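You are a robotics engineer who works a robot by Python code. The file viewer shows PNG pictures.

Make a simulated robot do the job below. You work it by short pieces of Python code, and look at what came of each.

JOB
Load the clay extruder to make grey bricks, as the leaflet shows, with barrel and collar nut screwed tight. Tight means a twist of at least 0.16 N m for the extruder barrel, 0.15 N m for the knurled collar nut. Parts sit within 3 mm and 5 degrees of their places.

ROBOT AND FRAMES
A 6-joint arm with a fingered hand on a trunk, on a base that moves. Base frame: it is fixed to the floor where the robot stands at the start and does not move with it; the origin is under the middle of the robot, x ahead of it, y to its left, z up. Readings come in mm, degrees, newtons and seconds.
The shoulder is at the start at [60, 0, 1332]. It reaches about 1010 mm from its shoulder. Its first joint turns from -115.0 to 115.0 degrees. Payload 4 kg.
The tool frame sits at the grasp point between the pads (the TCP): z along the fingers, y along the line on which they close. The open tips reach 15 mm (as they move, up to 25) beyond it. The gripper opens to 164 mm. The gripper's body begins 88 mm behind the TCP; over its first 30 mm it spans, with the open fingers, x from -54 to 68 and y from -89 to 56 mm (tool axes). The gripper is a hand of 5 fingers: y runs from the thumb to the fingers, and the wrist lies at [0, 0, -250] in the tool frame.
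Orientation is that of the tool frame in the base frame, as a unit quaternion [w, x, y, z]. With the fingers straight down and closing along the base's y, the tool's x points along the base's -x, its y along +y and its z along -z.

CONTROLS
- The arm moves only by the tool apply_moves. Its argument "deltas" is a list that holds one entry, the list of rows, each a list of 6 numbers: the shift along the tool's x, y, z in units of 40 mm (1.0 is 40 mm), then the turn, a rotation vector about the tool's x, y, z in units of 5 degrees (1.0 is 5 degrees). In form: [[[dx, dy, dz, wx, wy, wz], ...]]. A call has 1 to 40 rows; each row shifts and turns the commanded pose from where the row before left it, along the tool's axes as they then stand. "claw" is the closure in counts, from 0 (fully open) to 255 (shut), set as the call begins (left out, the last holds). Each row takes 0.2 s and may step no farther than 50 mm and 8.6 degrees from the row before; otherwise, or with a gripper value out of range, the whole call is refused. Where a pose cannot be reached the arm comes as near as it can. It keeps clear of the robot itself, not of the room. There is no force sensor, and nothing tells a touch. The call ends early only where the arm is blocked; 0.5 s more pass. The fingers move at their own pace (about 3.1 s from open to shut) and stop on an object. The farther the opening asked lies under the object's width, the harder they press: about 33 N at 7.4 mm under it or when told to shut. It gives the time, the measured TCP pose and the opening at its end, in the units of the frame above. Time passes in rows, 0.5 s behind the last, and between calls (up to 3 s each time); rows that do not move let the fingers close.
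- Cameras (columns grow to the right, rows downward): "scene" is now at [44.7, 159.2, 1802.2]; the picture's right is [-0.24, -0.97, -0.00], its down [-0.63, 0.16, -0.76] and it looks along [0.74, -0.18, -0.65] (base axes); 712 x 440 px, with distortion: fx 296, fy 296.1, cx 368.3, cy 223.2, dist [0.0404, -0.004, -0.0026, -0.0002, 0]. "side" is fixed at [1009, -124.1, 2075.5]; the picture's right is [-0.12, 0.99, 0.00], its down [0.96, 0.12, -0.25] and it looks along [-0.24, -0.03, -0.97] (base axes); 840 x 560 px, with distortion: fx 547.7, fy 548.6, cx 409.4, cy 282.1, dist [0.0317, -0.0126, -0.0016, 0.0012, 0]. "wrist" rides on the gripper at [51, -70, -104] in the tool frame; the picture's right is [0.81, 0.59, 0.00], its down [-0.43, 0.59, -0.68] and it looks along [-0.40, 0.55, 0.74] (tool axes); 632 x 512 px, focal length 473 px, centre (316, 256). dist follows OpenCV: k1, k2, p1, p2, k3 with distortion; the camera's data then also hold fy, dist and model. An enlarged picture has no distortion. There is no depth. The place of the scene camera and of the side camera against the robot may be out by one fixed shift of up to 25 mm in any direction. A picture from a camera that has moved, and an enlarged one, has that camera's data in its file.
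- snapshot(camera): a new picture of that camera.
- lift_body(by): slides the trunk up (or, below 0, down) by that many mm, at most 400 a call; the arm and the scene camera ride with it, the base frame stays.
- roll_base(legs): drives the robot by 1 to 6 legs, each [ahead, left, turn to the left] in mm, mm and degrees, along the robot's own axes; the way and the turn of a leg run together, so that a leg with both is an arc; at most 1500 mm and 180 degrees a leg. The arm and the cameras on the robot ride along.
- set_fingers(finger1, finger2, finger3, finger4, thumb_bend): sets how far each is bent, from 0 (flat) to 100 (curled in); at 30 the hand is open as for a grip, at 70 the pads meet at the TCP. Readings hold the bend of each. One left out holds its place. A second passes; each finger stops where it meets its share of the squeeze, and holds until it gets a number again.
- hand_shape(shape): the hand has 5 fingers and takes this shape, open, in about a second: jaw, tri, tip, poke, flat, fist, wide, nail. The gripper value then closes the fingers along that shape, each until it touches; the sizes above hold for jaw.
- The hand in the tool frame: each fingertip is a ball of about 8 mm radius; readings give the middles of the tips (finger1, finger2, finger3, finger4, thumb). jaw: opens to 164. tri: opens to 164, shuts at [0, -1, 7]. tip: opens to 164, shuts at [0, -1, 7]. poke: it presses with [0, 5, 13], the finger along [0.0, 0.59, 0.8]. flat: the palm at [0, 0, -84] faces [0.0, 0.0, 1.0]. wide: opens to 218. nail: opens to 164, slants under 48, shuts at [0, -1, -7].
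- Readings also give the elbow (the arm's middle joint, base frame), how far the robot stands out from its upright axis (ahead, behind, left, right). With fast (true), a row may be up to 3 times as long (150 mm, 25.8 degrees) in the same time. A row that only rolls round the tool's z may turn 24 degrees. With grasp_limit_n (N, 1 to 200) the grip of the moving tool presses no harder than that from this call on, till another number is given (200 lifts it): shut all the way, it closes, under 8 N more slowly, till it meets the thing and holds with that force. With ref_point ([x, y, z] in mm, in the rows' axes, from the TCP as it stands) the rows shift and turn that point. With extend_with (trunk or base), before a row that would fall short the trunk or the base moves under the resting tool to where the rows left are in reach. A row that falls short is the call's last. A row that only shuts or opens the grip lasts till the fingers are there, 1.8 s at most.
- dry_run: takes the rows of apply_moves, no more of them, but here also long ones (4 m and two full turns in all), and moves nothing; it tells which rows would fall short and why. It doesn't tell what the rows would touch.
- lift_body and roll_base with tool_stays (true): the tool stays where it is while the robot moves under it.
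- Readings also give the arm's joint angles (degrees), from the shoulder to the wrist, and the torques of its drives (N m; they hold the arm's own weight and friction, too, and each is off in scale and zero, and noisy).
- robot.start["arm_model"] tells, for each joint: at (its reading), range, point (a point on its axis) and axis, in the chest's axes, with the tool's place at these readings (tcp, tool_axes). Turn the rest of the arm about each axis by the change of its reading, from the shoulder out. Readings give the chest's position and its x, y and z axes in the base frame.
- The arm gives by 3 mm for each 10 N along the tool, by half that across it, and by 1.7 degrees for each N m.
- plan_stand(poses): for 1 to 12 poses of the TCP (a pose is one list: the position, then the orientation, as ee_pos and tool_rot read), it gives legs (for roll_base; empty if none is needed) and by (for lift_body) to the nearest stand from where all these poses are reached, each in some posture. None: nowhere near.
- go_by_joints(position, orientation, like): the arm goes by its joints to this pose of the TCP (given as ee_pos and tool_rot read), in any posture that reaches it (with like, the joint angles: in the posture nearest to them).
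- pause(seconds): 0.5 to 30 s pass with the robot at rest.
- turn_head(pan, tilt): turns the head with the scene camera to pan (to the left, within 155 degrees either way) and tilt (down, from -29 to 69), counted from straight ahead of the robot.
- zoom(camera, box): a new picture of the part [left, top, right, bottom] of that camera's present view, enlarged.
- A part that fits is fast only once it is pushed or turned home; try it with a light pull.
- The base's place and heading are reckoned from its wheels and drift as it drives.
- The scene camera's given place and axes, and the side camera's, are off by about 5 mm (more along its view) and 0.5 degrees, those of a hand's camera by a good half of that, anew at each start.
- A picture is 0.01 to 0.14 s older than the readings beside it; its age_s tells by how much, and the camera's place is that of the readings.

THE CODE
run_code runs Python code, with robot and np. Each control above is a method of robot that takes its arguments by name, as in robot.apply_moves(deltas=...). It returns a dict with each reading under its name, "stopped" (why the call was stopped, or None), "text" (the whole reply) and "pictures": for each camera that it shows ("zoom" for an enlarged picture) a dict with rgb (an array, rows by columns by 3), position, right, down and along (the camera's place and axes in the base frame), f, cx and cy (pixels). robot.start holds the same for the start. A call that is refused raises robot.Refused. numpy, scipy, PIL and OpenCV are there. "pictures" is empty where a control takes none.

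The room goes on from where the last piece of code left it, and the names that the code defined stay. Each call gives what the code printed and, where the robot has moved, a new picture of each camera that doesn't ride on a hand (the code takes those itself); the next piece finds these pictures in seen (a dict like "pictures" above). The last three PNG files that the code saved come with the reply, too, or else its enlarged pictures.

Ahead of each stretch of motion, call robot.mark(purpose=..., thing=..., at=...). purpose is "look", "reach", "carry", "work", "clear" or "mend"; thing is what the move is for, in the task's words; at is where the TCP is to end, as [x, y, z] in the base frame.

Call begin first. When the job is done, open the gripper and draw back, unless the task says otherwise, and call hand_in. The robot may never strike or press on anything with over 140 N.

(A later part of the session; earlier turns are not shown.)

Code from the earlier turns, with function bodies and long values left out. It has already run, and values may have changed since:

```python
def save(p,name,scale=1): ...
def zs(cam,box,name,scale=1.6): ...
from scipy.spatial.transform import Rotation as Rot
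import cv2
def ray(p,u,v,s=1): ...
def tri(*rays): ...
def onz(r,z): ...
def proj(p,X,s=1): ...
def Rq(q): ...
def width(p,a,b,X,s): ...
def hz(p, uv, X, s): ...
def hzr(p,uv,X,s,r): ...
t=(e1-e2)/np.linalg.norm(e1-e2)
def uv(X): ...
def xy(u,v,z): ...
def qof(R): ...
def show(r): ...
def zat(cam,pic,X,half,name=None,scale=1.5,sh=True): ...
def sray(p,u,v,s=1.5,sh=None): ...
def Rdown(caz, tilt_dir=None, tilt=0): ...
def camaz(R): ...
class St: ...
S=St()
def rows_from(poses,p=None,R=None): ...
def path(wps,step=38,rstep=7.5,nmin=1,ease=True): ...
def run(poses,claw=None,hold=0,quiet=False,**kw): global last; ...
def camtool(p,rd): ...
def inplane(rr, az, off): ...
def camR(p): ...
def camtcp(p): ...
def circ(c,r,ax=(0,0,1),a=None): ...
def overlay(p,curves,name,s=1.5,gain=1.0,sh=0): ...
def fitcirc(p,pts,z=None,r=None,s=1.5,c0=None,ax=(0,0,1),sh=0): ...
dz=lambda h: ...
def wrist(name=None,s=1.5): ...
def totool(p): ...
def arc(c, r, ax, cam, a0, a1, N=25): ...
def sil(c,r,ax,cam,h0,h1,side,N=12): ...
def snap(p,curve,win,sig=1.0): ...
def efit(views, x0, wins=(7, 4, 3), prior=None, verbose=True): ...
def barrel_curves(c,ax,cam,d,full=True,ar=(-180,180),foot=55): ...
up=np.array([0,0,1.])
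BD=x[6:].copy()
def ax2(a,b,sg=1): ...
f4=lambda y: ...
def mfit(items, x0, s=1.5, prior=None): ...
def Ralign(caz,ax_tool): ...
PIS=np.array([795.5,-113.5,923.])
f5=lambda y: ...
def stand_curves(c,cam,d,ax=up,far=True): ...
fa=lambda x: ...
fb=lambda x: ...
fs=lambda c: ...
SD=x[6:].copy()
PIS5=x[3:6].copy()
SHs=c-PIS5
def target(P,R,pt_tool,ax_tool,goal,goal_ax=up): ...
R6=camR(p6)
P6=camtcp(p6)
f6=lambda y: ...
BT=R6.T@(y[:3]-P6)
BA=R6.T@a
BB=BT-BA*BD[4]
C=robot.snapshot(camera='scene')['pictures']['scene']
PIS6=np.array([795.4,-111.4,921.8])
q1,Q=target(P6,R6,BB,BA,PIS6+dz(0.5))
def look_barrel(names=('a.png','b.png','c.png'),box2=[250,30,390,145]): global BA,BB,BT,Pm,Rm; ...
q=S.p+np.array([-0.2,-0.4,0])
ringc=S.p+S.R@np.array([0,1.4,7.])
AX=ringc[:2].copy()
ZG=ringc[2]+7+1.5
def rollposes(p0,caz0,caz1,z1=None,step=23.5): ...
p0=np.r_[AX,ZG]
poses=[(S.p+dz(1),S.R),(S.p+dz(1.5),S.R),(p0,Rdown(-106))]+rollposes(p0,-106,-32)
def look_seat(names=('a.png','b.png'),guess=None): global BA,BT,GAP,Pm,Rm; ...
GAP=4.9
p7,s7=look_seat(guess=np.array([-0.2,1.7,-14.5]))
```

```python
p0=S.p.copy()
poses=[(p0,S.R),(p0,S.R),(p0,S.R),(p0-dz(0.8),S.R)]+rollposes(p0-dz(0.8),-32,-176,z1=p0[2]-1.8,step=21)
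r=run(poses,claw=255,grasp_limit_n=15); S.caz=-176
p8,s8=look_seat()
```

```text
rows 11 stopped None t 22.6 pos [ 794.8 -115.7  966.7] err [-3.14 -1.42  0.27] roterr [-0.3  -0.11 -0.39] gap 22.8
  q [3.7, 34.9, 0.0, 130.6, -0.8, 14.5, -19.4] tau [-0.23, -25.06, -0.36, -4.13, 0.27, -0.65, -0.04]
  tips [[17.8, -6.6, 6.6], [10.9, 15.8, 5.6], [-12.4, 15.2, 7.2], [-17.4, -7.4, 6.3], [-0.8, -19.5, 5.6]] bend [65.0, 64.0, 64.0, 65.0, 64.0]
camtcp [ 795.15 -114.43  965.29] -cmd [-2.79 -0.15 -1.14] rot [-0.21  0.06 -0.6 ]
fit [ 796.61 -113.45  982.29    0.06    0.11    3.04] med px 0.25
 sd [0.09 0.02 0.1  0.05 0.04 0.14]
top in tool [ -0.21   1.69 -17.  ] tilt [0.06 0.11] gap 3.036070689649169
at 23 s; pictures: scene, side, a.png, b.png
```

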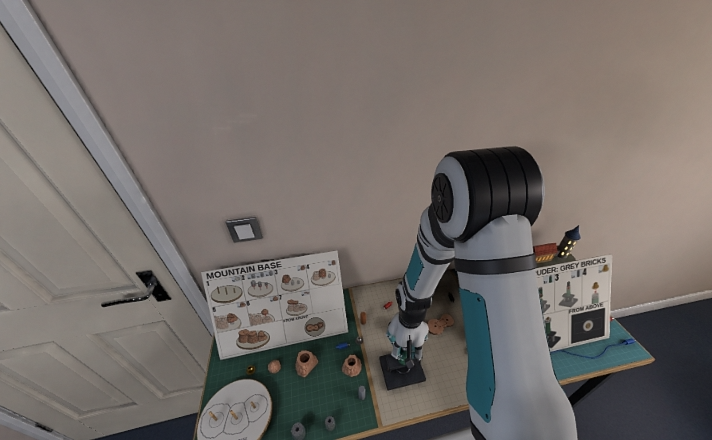

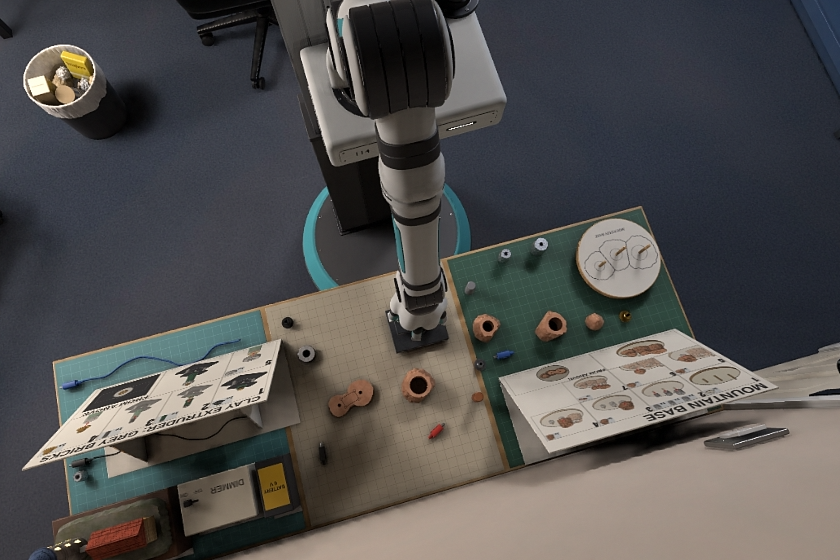

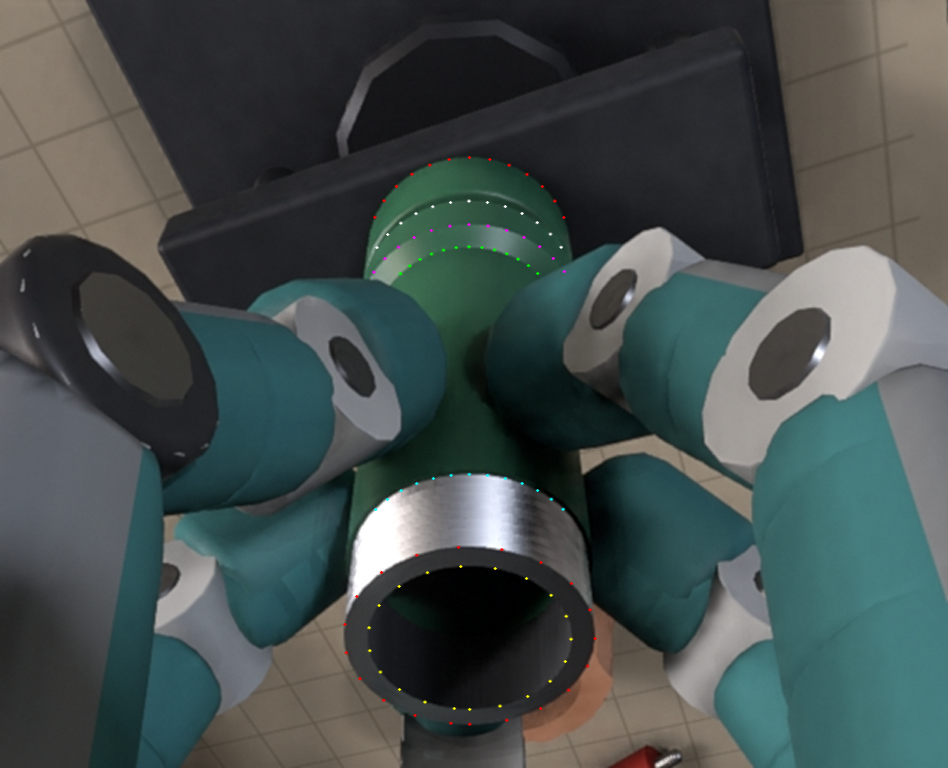

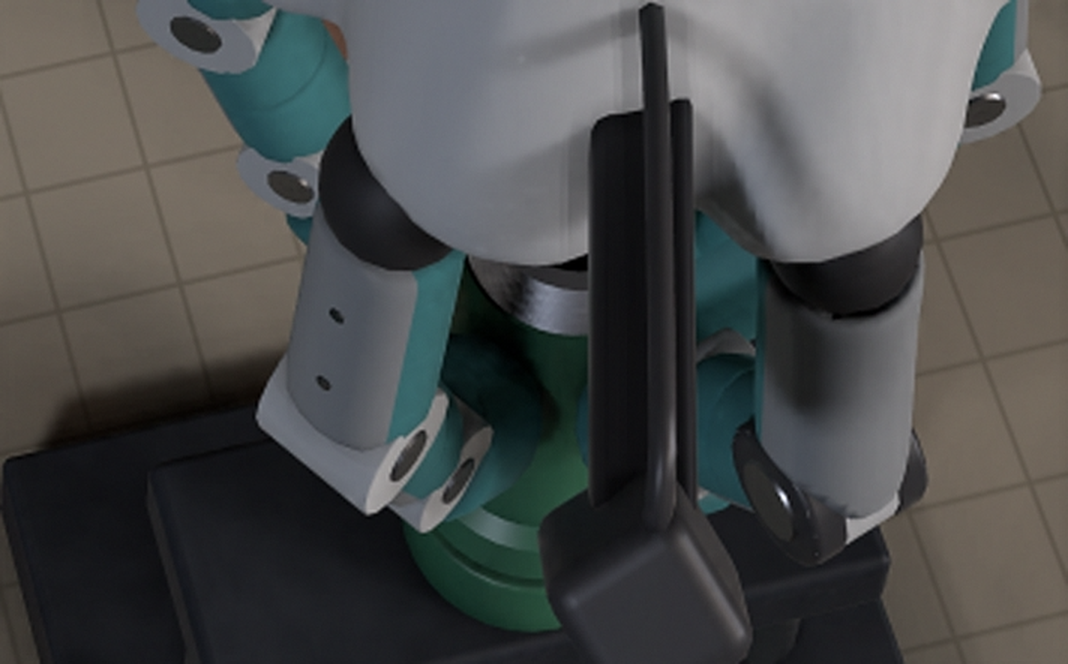

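```python
def reg(a,b,box):
    x0,y0,x1,y1=[int(v/1.5) for v in box]
    A=cv2.GaussianBlur(cv2.cvtColor(np.asarray(a['rgb']).astype(np.uint8),cv2.COLOR_RGB2GRAY).astype(np.float32),(0,0),1)[y0:y1,x0:x1]
    B_=cv2.GaussianBlur(cv2.cvtColor(np.asarray(b['rgb']).astype(np.uint8),cv2.COLOR_RGB2GRAY).astype(np.float32),(0,0),1)[y0:y1,x0:x1]
    M=np.eye(2,3,dtype=np.float32)
    try: cc,M=cv2.findTransformECC(A,B_,M,cv2.MOTION_TRANSLATION); return np.round(M[:,2],2),round(cc,3)
    except Exception as ex: return 'fail'
print('mat',reg(s7,s8,(0,150,200,380)),'stand',reg(s7,s8,(0,430,210,660)))
p0=S.p.copy()
r=run(rollposes(p0,-176,-360,z1=p0[2]-0.8,step=21)); S.caz=-360
p9,s9=look_seat()
print('mat',reg(s7,s9,(0,250,150,380)),'stand',reg(s7,s9,(0,430,210,660)))
```

```text
mat (array([-1.05, -0.81], dtype=float32), 0.998) stand (array([-1.16, -0.95], dtype=float32), 0.993)
rows 9 stopped None t 24.9 pos [ 794.8 -113.7  966.8] err [-3.14  0.58  1.17] roterr [-0.1   0.05  0.08] gap 22.5
  q [3.8, 35.0, 0.0, 130.4, -0.3, 14.6, 163.5] tau [0.46, -23.62, -0.52, -2.39, 0.02, 0.14, -0.02]
  tips [[17.8, -6.6, 6.6], [10.9, 15.8, 5.6], [-11.3, 15.7, 7.0], [-18.2, -5.6, 5.7], [-0.8, -19.5, 5.6]] bend [65.0, 64.0, 64.0, 65.0, 65.0]
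camtcp [ 796.75 -111.94  965.11] -cmd [-1.19  2.34 -0.52] rot [-0.17 -0.19 -0.13]
fit [ 794.99 -113.05  981.98   -0.1    -0.02    2.28] med px 0.28
 sd [0.11 0.03 0.13 0.06 0.04 0.15]
top in tool [ -0.06   2.06 -16.87] tilt [-0.1  -0.02] gap 2.2765385690424487
mat (array([1.25, 0.23], dtype=float32), 0.95) stand (array([1.44, 0.19], dtype=float32), 0.993)
at 25 s; pictures: scene, side, a.png, b.png
```

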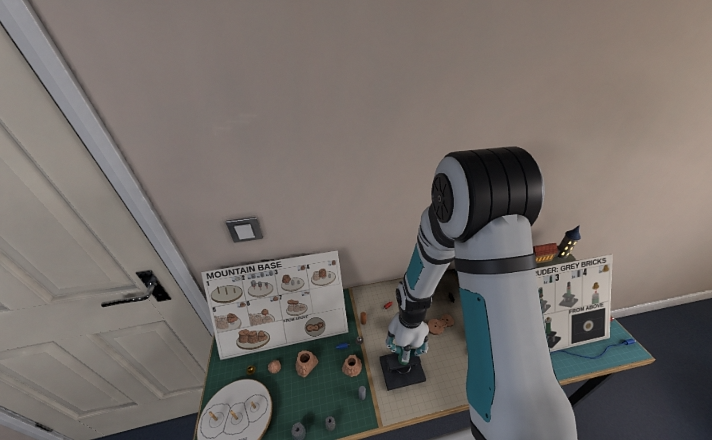

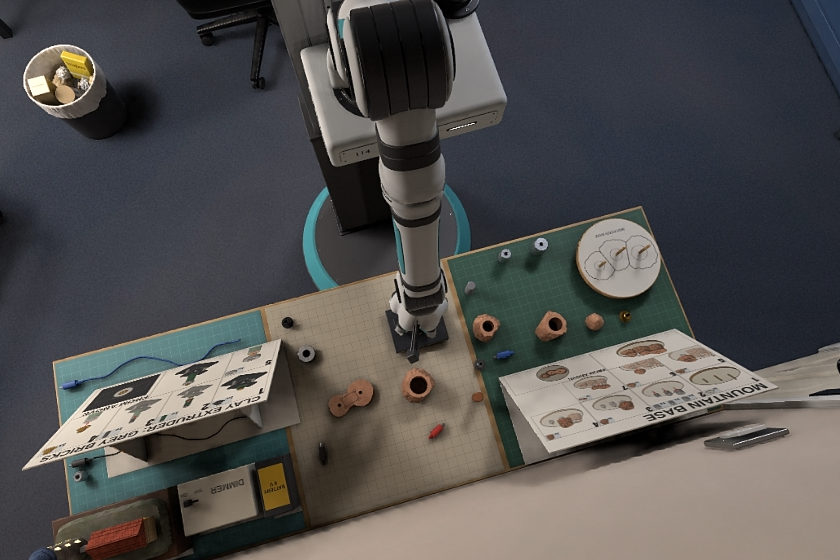

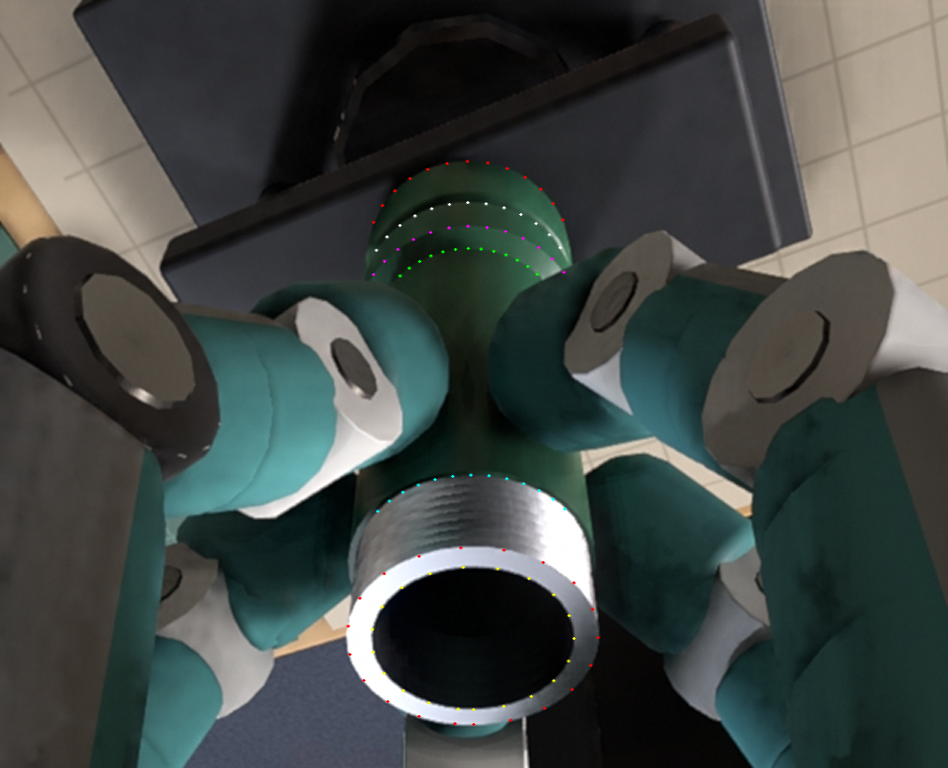

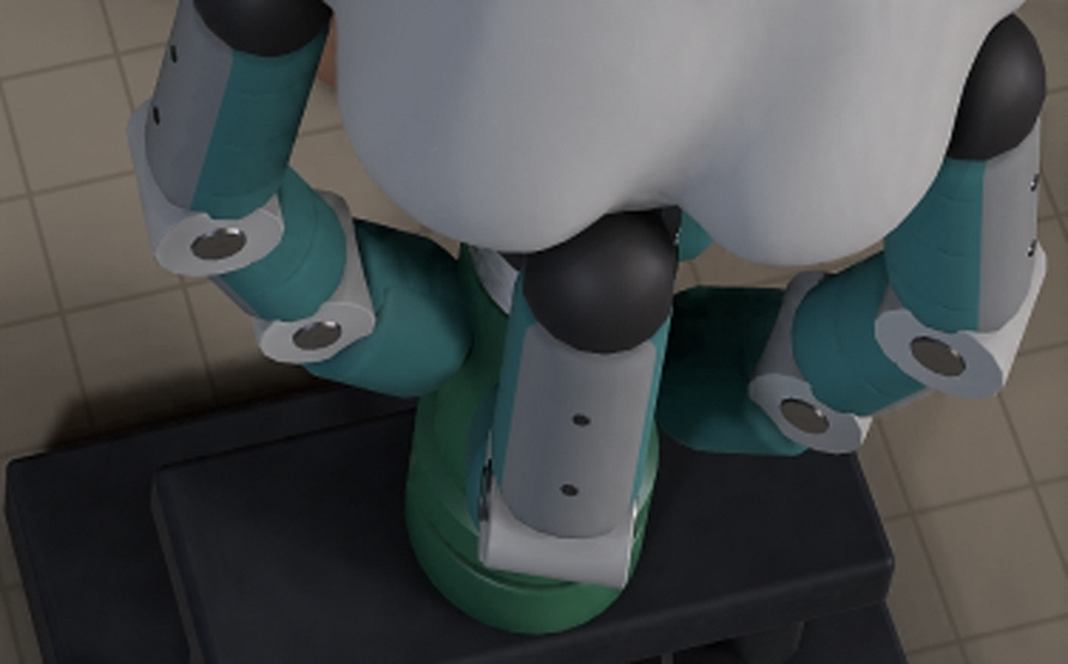

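```python
def windback(claw=192,caz=-32,dzz=0.0):
    p0=S.p.copy()
    r=run([(p0,S.R),(p0,S.R)]+rollposes(p0,S.caz,caz,z1=p0[2]+dzz),claw=claw); S.caz=caz; return r
def turn(caz1,pitch=1.5,close=None,press=0.4,step=21):
    p0=S.p.copy(); poses=[]; kw={}
    if close:
        poses=[(p0,S.R)]*3; kw=dict(claw=255,grasp_limit_n=close); drop=press
    else: drop=0
    poses+=rollposes(p0-dz(drop),S.caz,caz1,z1=p0[2]-drop-pitch*(S.caz-caz1)/360,step=step)
    r=run(poses,**kw); S.caz=caz1; return r
windback()
turn(-360,close=15)
GAP=1.0
p10,s10=look_seat()
print('mat',reg(s7,s10,(0,250,150,380)),'stand',reg(s7,s10,(0,430,210,660)))
```

```text
rows 16 stopped None t 29.6 pos [ 794.7 -113.3  966.4] err [-3.24  0.98  0.77] roterr [ 0.01 -0.32  0.46] gap 40.5
  q [3.8, 34.9, 0.0, 130.7, 0.0, 14.0, -165.1] tau [0.07, -24.5, -0.49, -2.39, 0.06, -0.25, -0.03]
  tips [[26.6, -9.4, 6.9], [16.0, 22.3, 6.9], [-17.8, 22.7, 7.2], [-26.8, -8.3, 6.6], [-0.7, -27.7, 6.6]] bend [60.0, 60.0, 60.0, 60.0, 60.0]
rows 19 stopped None t 34.8 pos [ 794.8 -114.   963.8] err [-3.14  0.28 -0.06] roterr [-0.05 -0.36 -0.08] gap 24.2
  q [3.6, 35.3, 0.0, 130.6, -0.8, 13.8, 164.3] tau [-0.98, -24.29, -0.26, -2.46, 0.25, -0.08, -0.02]
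  tips [[19.6, -6.5, 6.6], [11.0, 15.6, 6.3], [-11.3, 16.2, 5.7], [-18.5, -5.2, 6.5], [0.1, -19.1, 5.1]] bend [65.0, 64.0, 65.0, 65.0, 64.0]
camtcp [ 795.98 -113.08  962.88] -cmd [-1.95  1.2  -0.99] rot [-0.1  -0.54 -0.27]
fit [ 794.84 -114.13  980.71   -0.24   -0.06    1.06] med px 0.27
 sd [0.11 0.03 0.14 0.06 0.04 0.15]
top in tool [  0.3    1.42 -17.84] tilt [-0.24 -0.06] gap 1.0565987881645933
mat (array([-1.32,  0.34], dtype=float32), 0.934) stand (array([-1.4,  0.3], dtype=float32), 0.977)
at 35 s; pictures: scene, side, a.png, b.png
```

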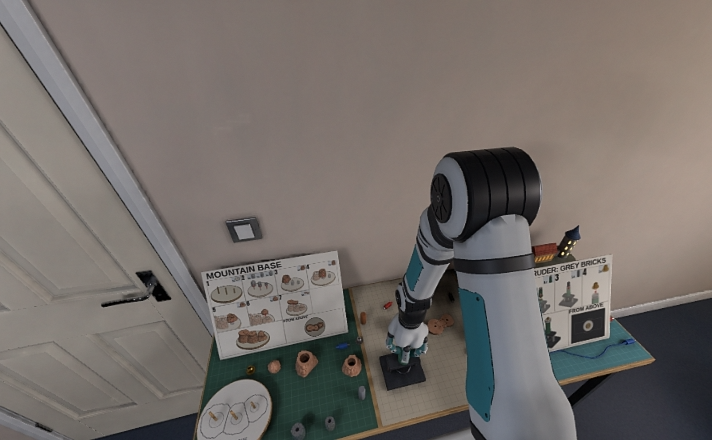

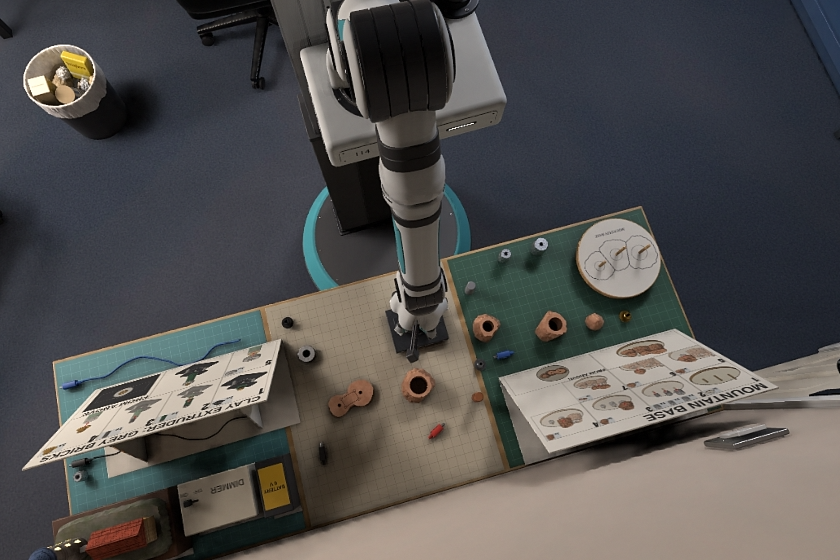

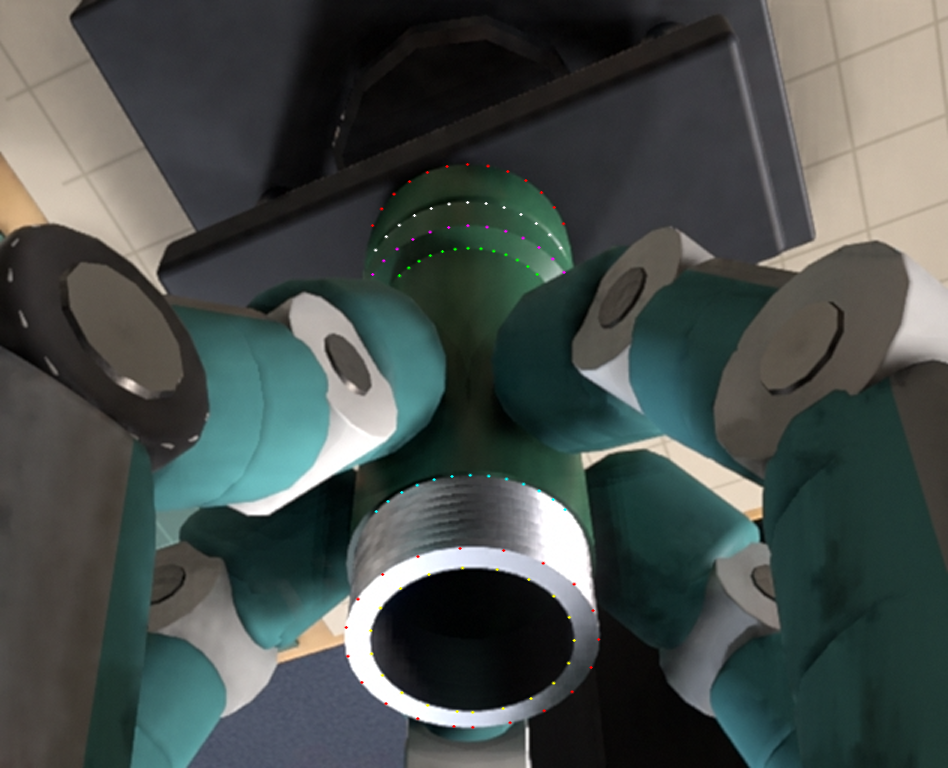

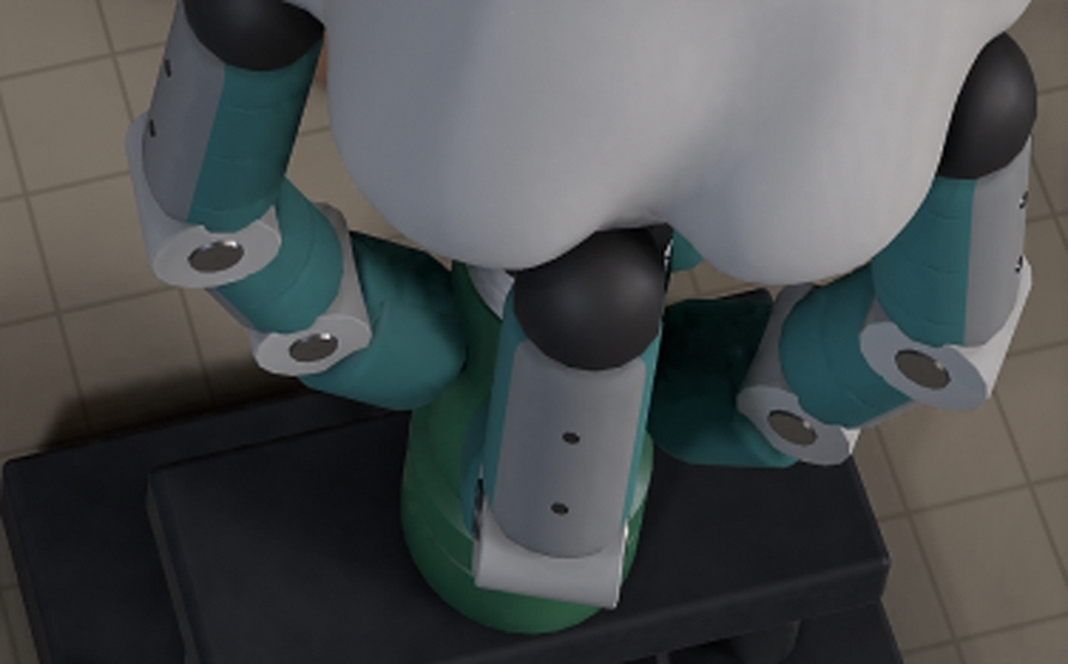

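```python
windback()
def stand_side():
    return robot.zoom(camera='side',box=[375,290,460,360])['pictures']['zoom']
first=True
for caz in (-104,-176,-248,-320,-360):
    r=turn(caz,close=15 if first else None,press=0.2,step=18); first=False
    s=robot.zoom(camera='scene',box=[379,335,429,366])['pictures']['zoom']
    m,st=reg(s7,s,(0,250,120,380)),reg(s7,s,(0,430,210,660)); print('   mat',m,'stand',st)
    if r['joint torques'][6]>0.07 or r['joint torques'][6]<-0.17 or st=='fail' or r['stopped']: break
GAP=0.3
p11,s11=look_seat()
```

```text
rows 16 stopped None t 39.4 pos [ 795.1 -113.7  964.2] err [-2.84  0.58  0.34] roterr [-0.16 -0.17  0.54] gap 41.0
  q [3.7, 35.3, 0.0, 130.4, -0.5, 14.1, -164.6] tau [0.27, -23.56, -0.59, -2.66, 0.14, 0.0, 0.01]
  tips [[27.7, -8.8, 6.8], [16.8, 22.8, 6.8], [-16.3, 21.9, 6.6], [-27.3, -9.1, 6.3], [0.5, -28.4, 5.4]] bend [60.0, 60.0, 60.0, 60.0, 60.0]
rows 7 stopped None t 41.8 pos [ 795.3 -114.4  963.3] err [-2.64 -0.12 -0.06] roterr [0.   0.   0.18] gap 23.4
  q [3.9, 35.5, 0.0, 130.3, 0.0, 14.2, -93.0] tau [0.89, -23.14, -0.15, -3.13, 0.15, -0.29, -0.03]
  tips [[19.4, -6.4, 5.9], [11.6, 16.4, 7.3], [-11.2, 14.5, 7.3], [-18.4, -6.0, 6.3], [0.0, -19.5, 5.8]] bend [64.0, 64.0, 64.0, 65.0, 64.0]
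   mat (array([-0.01, -0.6 ], dtype=float32), 0.999) stand (array([-0.03, -0.77], dtype=float32), 0.999)
rows 4 stopped None t 42.9 pos [ 795.6 -113.7  963. ] err [-2.34  0.58 -0.06] roterr [-0.06  0.15  0.02] gap 23.0
  q [3.8, 35.5, 0.0, 130.2, -0.2, 14.3, -20.5] tau [-0.12, -24.57, -0.57, -4.05, 0.18, -0.67, 0.07]
  tips [[18.2, -7.8, 5.7], [12.0, 15.5, 6.4], [-11.2, 14.5, 7.3], [-18.4, -6.0, 6.3], [0.0, -20.0, 7.7]] bend [64.0, 64.0, 65.0, 65.0, 64.0]
   mat (array([-1.25, -0.72], dtype=float32), 0.956) stand (array([-1.36, -0.8 ], dtype=float32), 0.981)
rows 4 stopped None t 44.1 pos [ 795.4 -113.7  962.5] err [-2.54  0.58 -0.26] roterr [-0.04 -0.16 -0.02] gap 23.0
  q [3.7, 35.6, 0.0, 130.4, -0.7, 13.9, 52.2] tau [-0.17, -24.08, -0.36, -3.79, 0.25, -0.85, 0.06]
  tips [[18.2, -7.8, 5.7], [10.7, 15.7, 6.6], [-11.9, 14.7, 7.7], [-18.4, -6.0, 6.3], [-0.5, -18.7, 5.8]] bend [65.0, 64.0, 64.0, 65.0, 64.0]
   mat (array([-1.22, -1.03], dtype=float32), 0.962) stand (array([-1.3 , -1.25], dtype=float32), 0.98)
rows 4 stopped None t 45.3 pos [ 794.5 -113.8  962.3] err [-3.44  0.48 -0.16] roterr [-0.36 -0.07  0.03] gap 23.8
  q [3.7, 35.7, 0.0, 130.2, -0.8, 14.1, 124.1] tau [0.35, -23.73, -0.5, -3.56, 0.05, -0.92, -0.02]
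  tips [[18.8, -6.3, 6.0], [10.7, 15.7, 6.6], [-12.1, 15.5, 7.6], [-18.4, -6.0, 6.3], [-0.5, -18.7, 5.8]] bend [65.0, 64.0, 64.0, 65.0, 64.0]
   mat (array([ 0.33, -0.72], dtype=float32), 0.937) stand (array([ 0.3 , -0.84], dtype=float32), 0.997)
rows 3 stopped None t 46.4 pos [ 794.4 -113.7  962.1] err [-3.54  0.58 -0.2 ] roterr [-0.26 -0.25 -0.08] gap 23.8
  q [3.7, 35.7, 0.0, 130.3, -0.5, 13.8, 164.0] tau [-0.65, -23.34, -0.46, -3.04, 0.16, -0.46, 0.07]
  tips [[18.4, -6.8, 5.7], [12.3, 15.6, 6.2], [-11.6, 16.1, 7.7], [-18.4, -6.0, 6.3], [-0.5, -18.7, 5.8]] bend [65.0, 64.0, 64.0, 65.0, 64.0]
   mat (array([-1.67, -0.04], dtype=float32), 0.999) stand (array([-1.83, -0.26], dtype=float32), 0.994)
camtcp [ 795.46 -113.28  961.22] -cmd [-2.48  1.   -1.07] rot [-0.1  -0.31 -0.26]
fit [ 794.32 -114.34  979.35    0.04   -0.04   -0.2 ] med px 0.26
 sd [0.11 0.03 0.13 0.06 0.04 0.14]
top in tool [  0.27   1.48 -18.13] tilt [ 0.04 -0.04] gap -0.1950124094487744
at 46 s; pictures: scene, side, a.png, b.png
```

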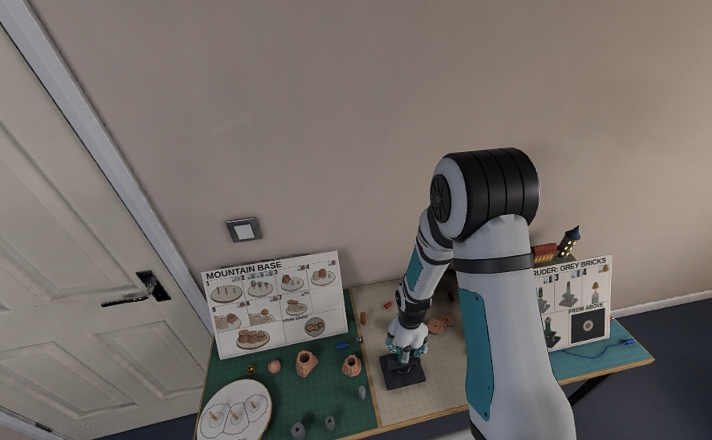

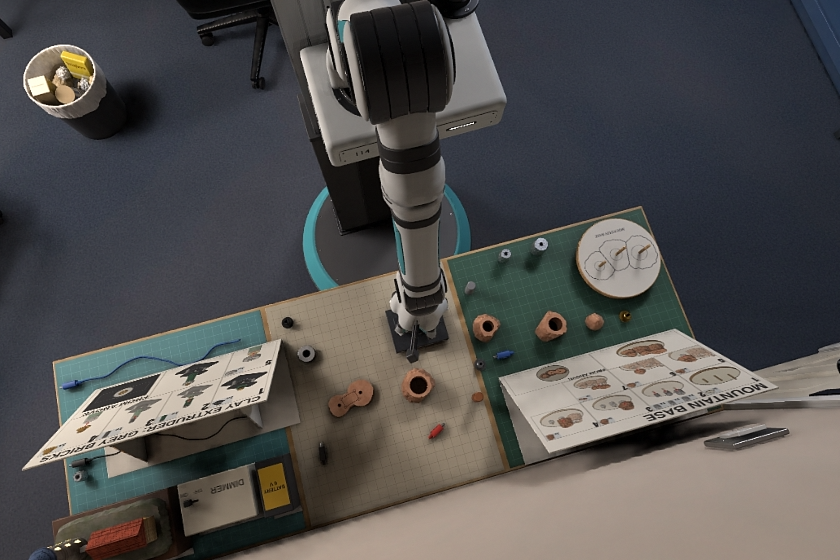

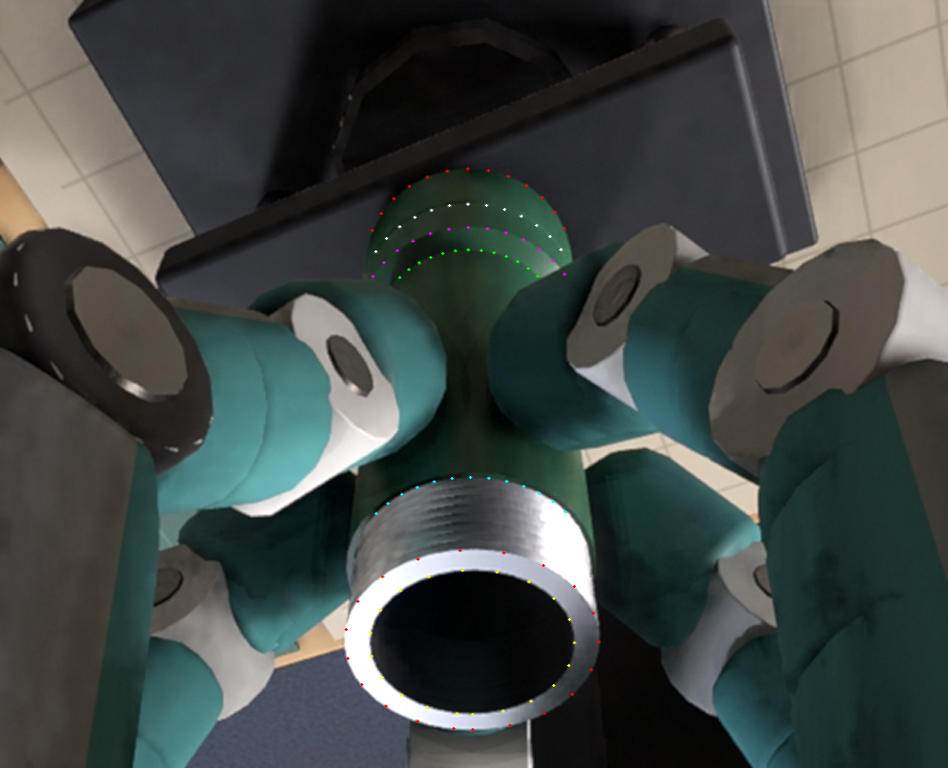

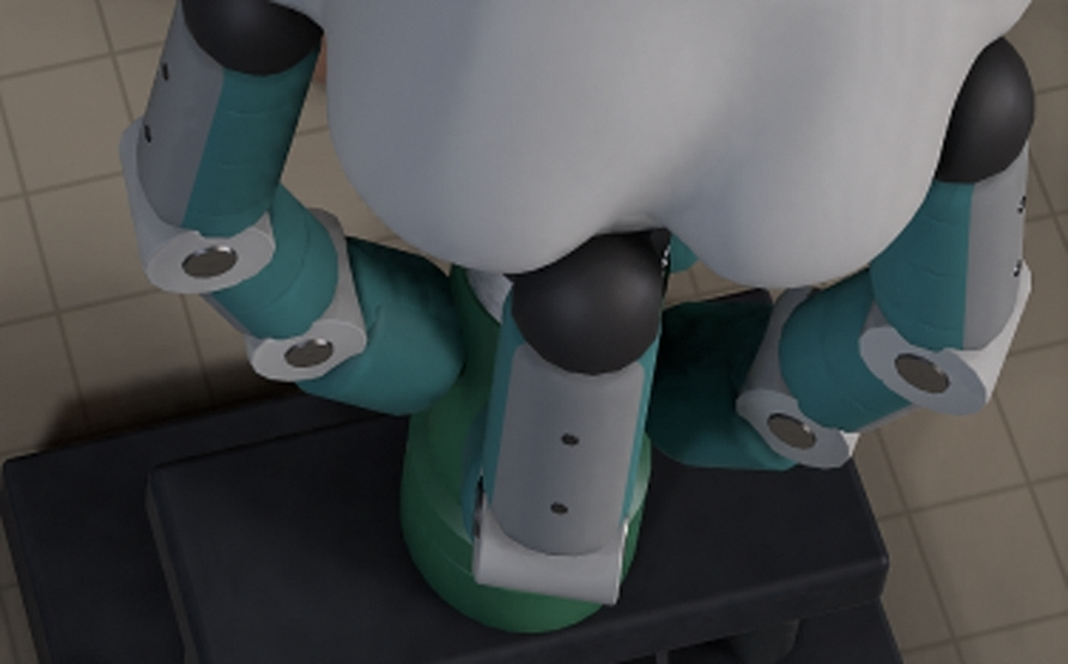

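```python
windback(caz=-104)
def tau7(k=3):
    return np.array([robot.pause(seconds=0.5)['joint torques'][6] for _ in range(k)])
print('zero so far',[l[2]['joint torques'][6] for l in S.log if l[2]['finger_gap']>30])
first=True
for caz in (-158,-212,-266):
    r=turn(caz,close=15 if first else None,press=0.0,pitch=0.7,step=14); first=False
    s=robot.zoom(camera='scene',box=[379,335,429,366])['pictures']['zoom']
    m,st=reg(s7,s,(0,250,120,380)),reg(s7,s,(0,430,210,660)); print('   mat',m,'stand',st)
    if r['joint torques'][6]>0.11 or st=='fail' or r['stopped'] or np.abs(st[0]-m[0]).max()>1.5: break
p12,s12=look_seat()
```

```text
rows 13 stopped None t 50.5 pos [ 794.8 -112.8  960.9] err [-3.14  1.48 -1.4 ] roterr [-0.13  0.09  0.18] gap 40.6
  q [3.6, 35.9, 0.0, 130.2, -0.7, 13.8, -91.9] tau [0.05, -24.6, -0.56, -2.17, 0.1, 0.06, 0.06]
  tips [[26.9, -9.1, 7.6], [17.0, 22.8, 7.0], [-16.7, 23.5, 6.6], [-26.4, -8.4, 6.8], [0.3, -27.8, 6.5]] bend [60.0, 60.0, 60.0, 60.0, 60.0]
zero so far [-0.09, -0.1, 0.0, -0.03, 0.01, 0.06]
rows 7 stopped None t 53.3 pos [ 795.1 -113.1  960.5] err [-2.84  1.18 -1.69] roterr [ 0.08 -0.14 -0.01] gap 24.5
  q [3.8, 35.9, 0.0, 130.3, 0.3, 13.7, -39.0] tau [0.99, -28.31, -0.57, -2.91, -0.01, 0.14, 0.04]
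  tips [[18.3, -5.6, 5.7], [10.1, 14.4, 5.7], [-11.6, 15.9, 5.8], [-18.7, -6.8, 5.8], [-0.2, -19.9, 5.4]] bend [65.0, 65.0, 65.0, 64.0, 64.0]
   mat (array([1.01, 0.46], dtype=float32), 0.933) stand (array([1.21, 0.51], dtype=float32), 0.997)
rows 4 stopped None t 54.6 pos [ 794.9 -113.1  959.9] err [-3.04  1.18 -2.19] roterr [-0.16 -0.17  0.38] gap 24.6
  q [3.6, 36.0, 0.0, 130.3, -0.8, 13.6, 15.8] tau [1.08, -25.21, -0.48, -1.95, 0.33, 0.64, 0.34]
  tips [[15.8, -9.5, 6.2], [13.4, 13.1, 5.5], [-7.0, 17.3, 6.2], [-20.3, -2.6, 6.4], [-0.2, -19.9, 5.4]] bend [65.0, 65.0, 65.0, 65.0, 64.0]
   mat (array([ 1.41, -1.83], dtype=float32), 0.677) stand fail
camtcp [ 794.72 -112.06  959.62] -cmd [-3.22  2.22 -2.47] rot [-0.1   0.04  0.17]
fit [ 799.38 -114.39  974.43    1.62   -0.35   -1.03] med px 0.61
 sd [0.15 0.12 0.19 0.09 0.09 0.19]
top in tool [ -2.69   4.46 -14.81] tilt [ 1.62 -0.35] gap -1.0340411276242298
at 55 s; pictures: scene, side, a.png, b.png
```

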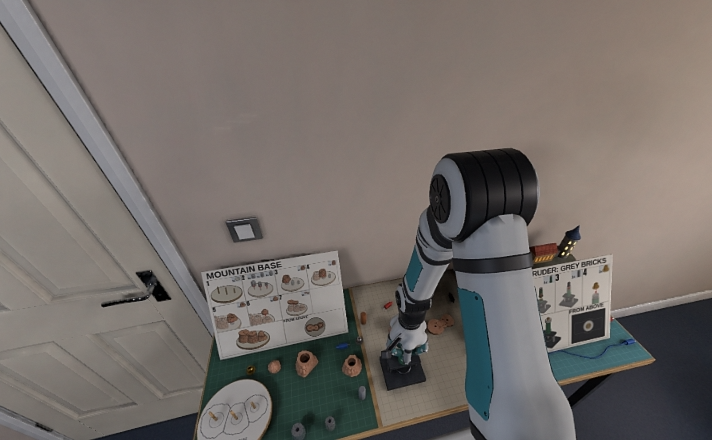

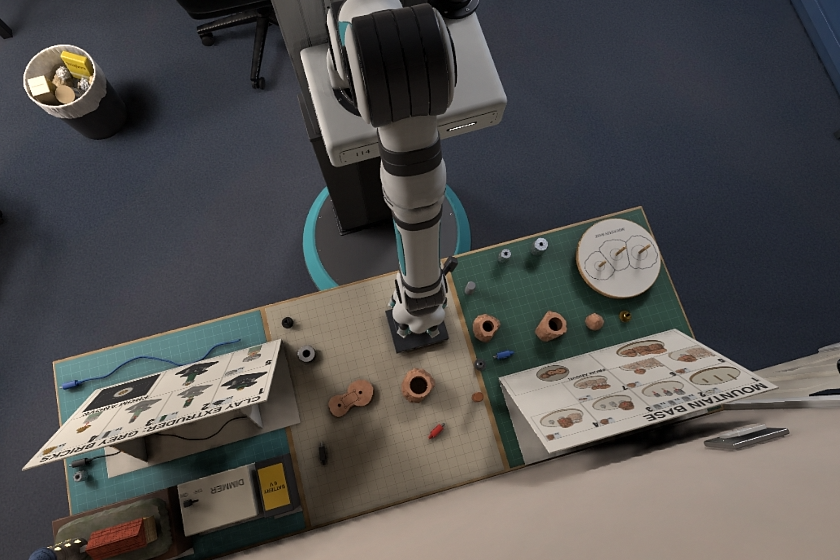

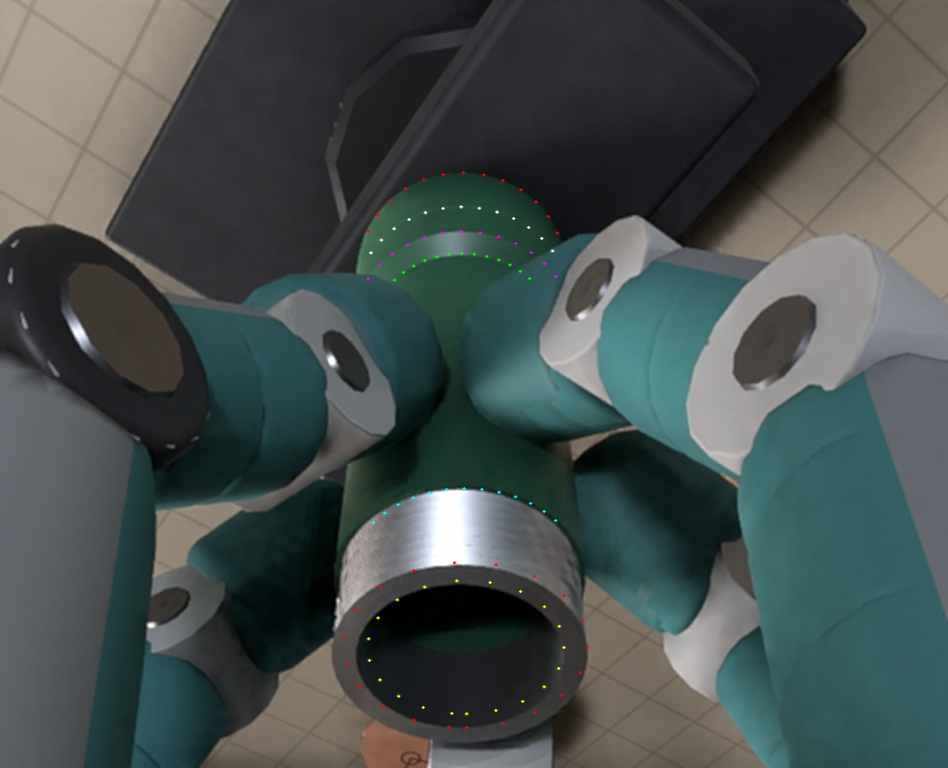

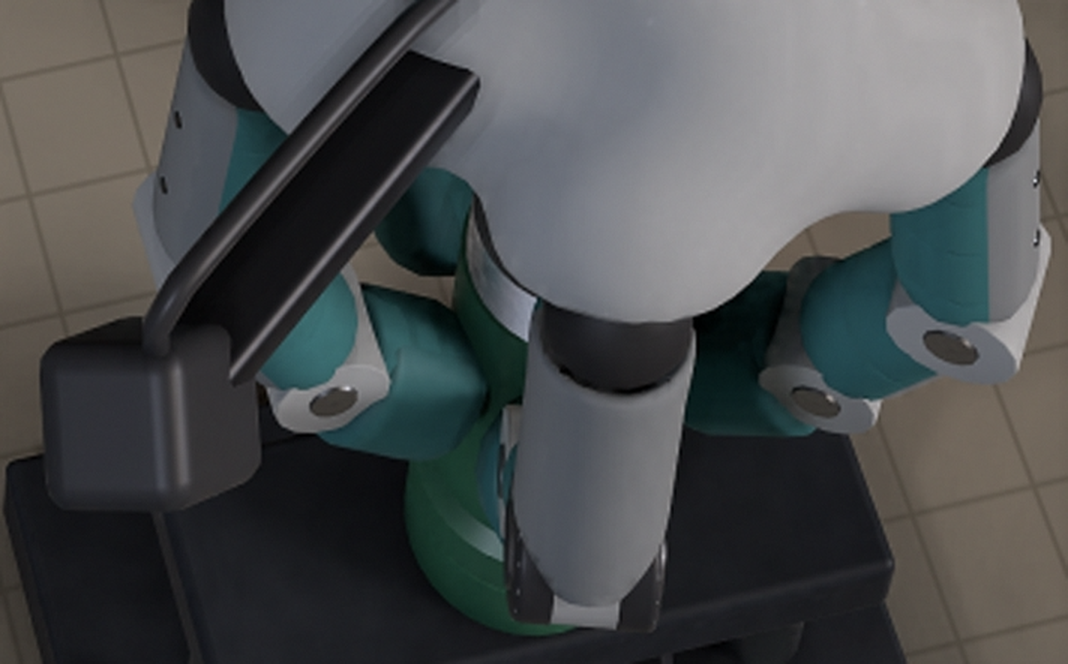

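```python
print('clay from wrist',onz(ray(p7,301,714,1.5),874.5))
CL=np.array([698.8,-1.8,874.5])
CO=np.array([-2.4,0.9,-0.4])  # actual (camera frame) minus commanded
p0=S.p.copy()
robot.mark(purpose='clear',thing='extruder barrel',at=[float(v) for v in p0+dz(50)])
r=run([(p0,S.R),(p0,Rdown(-208)),(p0+dz(3),Rdown(-208)),(p0+dz(18),Rdown(-208)),(p0+dz(40),Rdown(-208))],claw=194)
robot.mark(purpose='reach',thing='grey clay',at=[float(v) for v in CL+dz(2)])
Rc=Rdown(104)
wps=[(p0+dz(52)+t*25,Rdown(-218)),(CL-CO+dz(110)-t*25,Rdown(-248)),(CL-CO+dz(50),Rc)]
r=run(path(wps,step=32))
w13=wrist('a.png')
p13=zs('wrist',[250,20,390,200],'b.png',1.5)
C=robot.snapshot(camera='scene')['pictures']['scene']
s13=zat('scene',C,PIS+[0,0,10],32,'c.png')
```

```text
clay from wrist [699.39  -3.52 874.5 ]
rows 5 stopped None t 56.9 pos [ 792.6 -115.4 1000.5] err [-5.34 -1.12 -1.59] roterr [0.   0.   0.04] gap 39.7
  q [4.1, 29.0, 0.0, 132.3, 0.2, 18.6, 10.7] tau [0.25, -23.33, -0.34, -3.34, 0.06, 0.07, 0.04]
  tips [[26.4, -9.6, 5.7], [15.1, 21.9, 5.8], [-16.2, 22.8, 6.9], [-25.9, -8.9, 5.6], [0.6, -26.8, 7.2]] bend [61.0, 61.0, 60.0, 61.0, 60.0]
rows 9 stopped None t 59.1 pos [696.6  -0.5 923.3] err [-4.6  2.2 -1.6] roterr [-0.16 -0.2  -0.02] gap 39.7
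  q [-19.9, 41.1, 0.0, 132.2, -2.5, 6.5, 85.5] tau [0.79, -24.9, -0.49, -0.97, 0.05, -0.15, -0.04]
  tips [[26.4, -9.6, 5.7], [15.1, 21.9, 5.8], [-16.2, 22.8, 6.9], [-25.9, -8.9, 5.6], [0.6, -26.8, 7.2]] bend [61.0, 61.0, 60.0, 61.0, 60.0]
  camtcp [696.15  -0.18 924.52] -cmd [-5.05  2.52 -0.38] rot [-0.04 -0.17 -0.21]
at 59 s; pictures: scene, side, a.png, b.png, c.png
```

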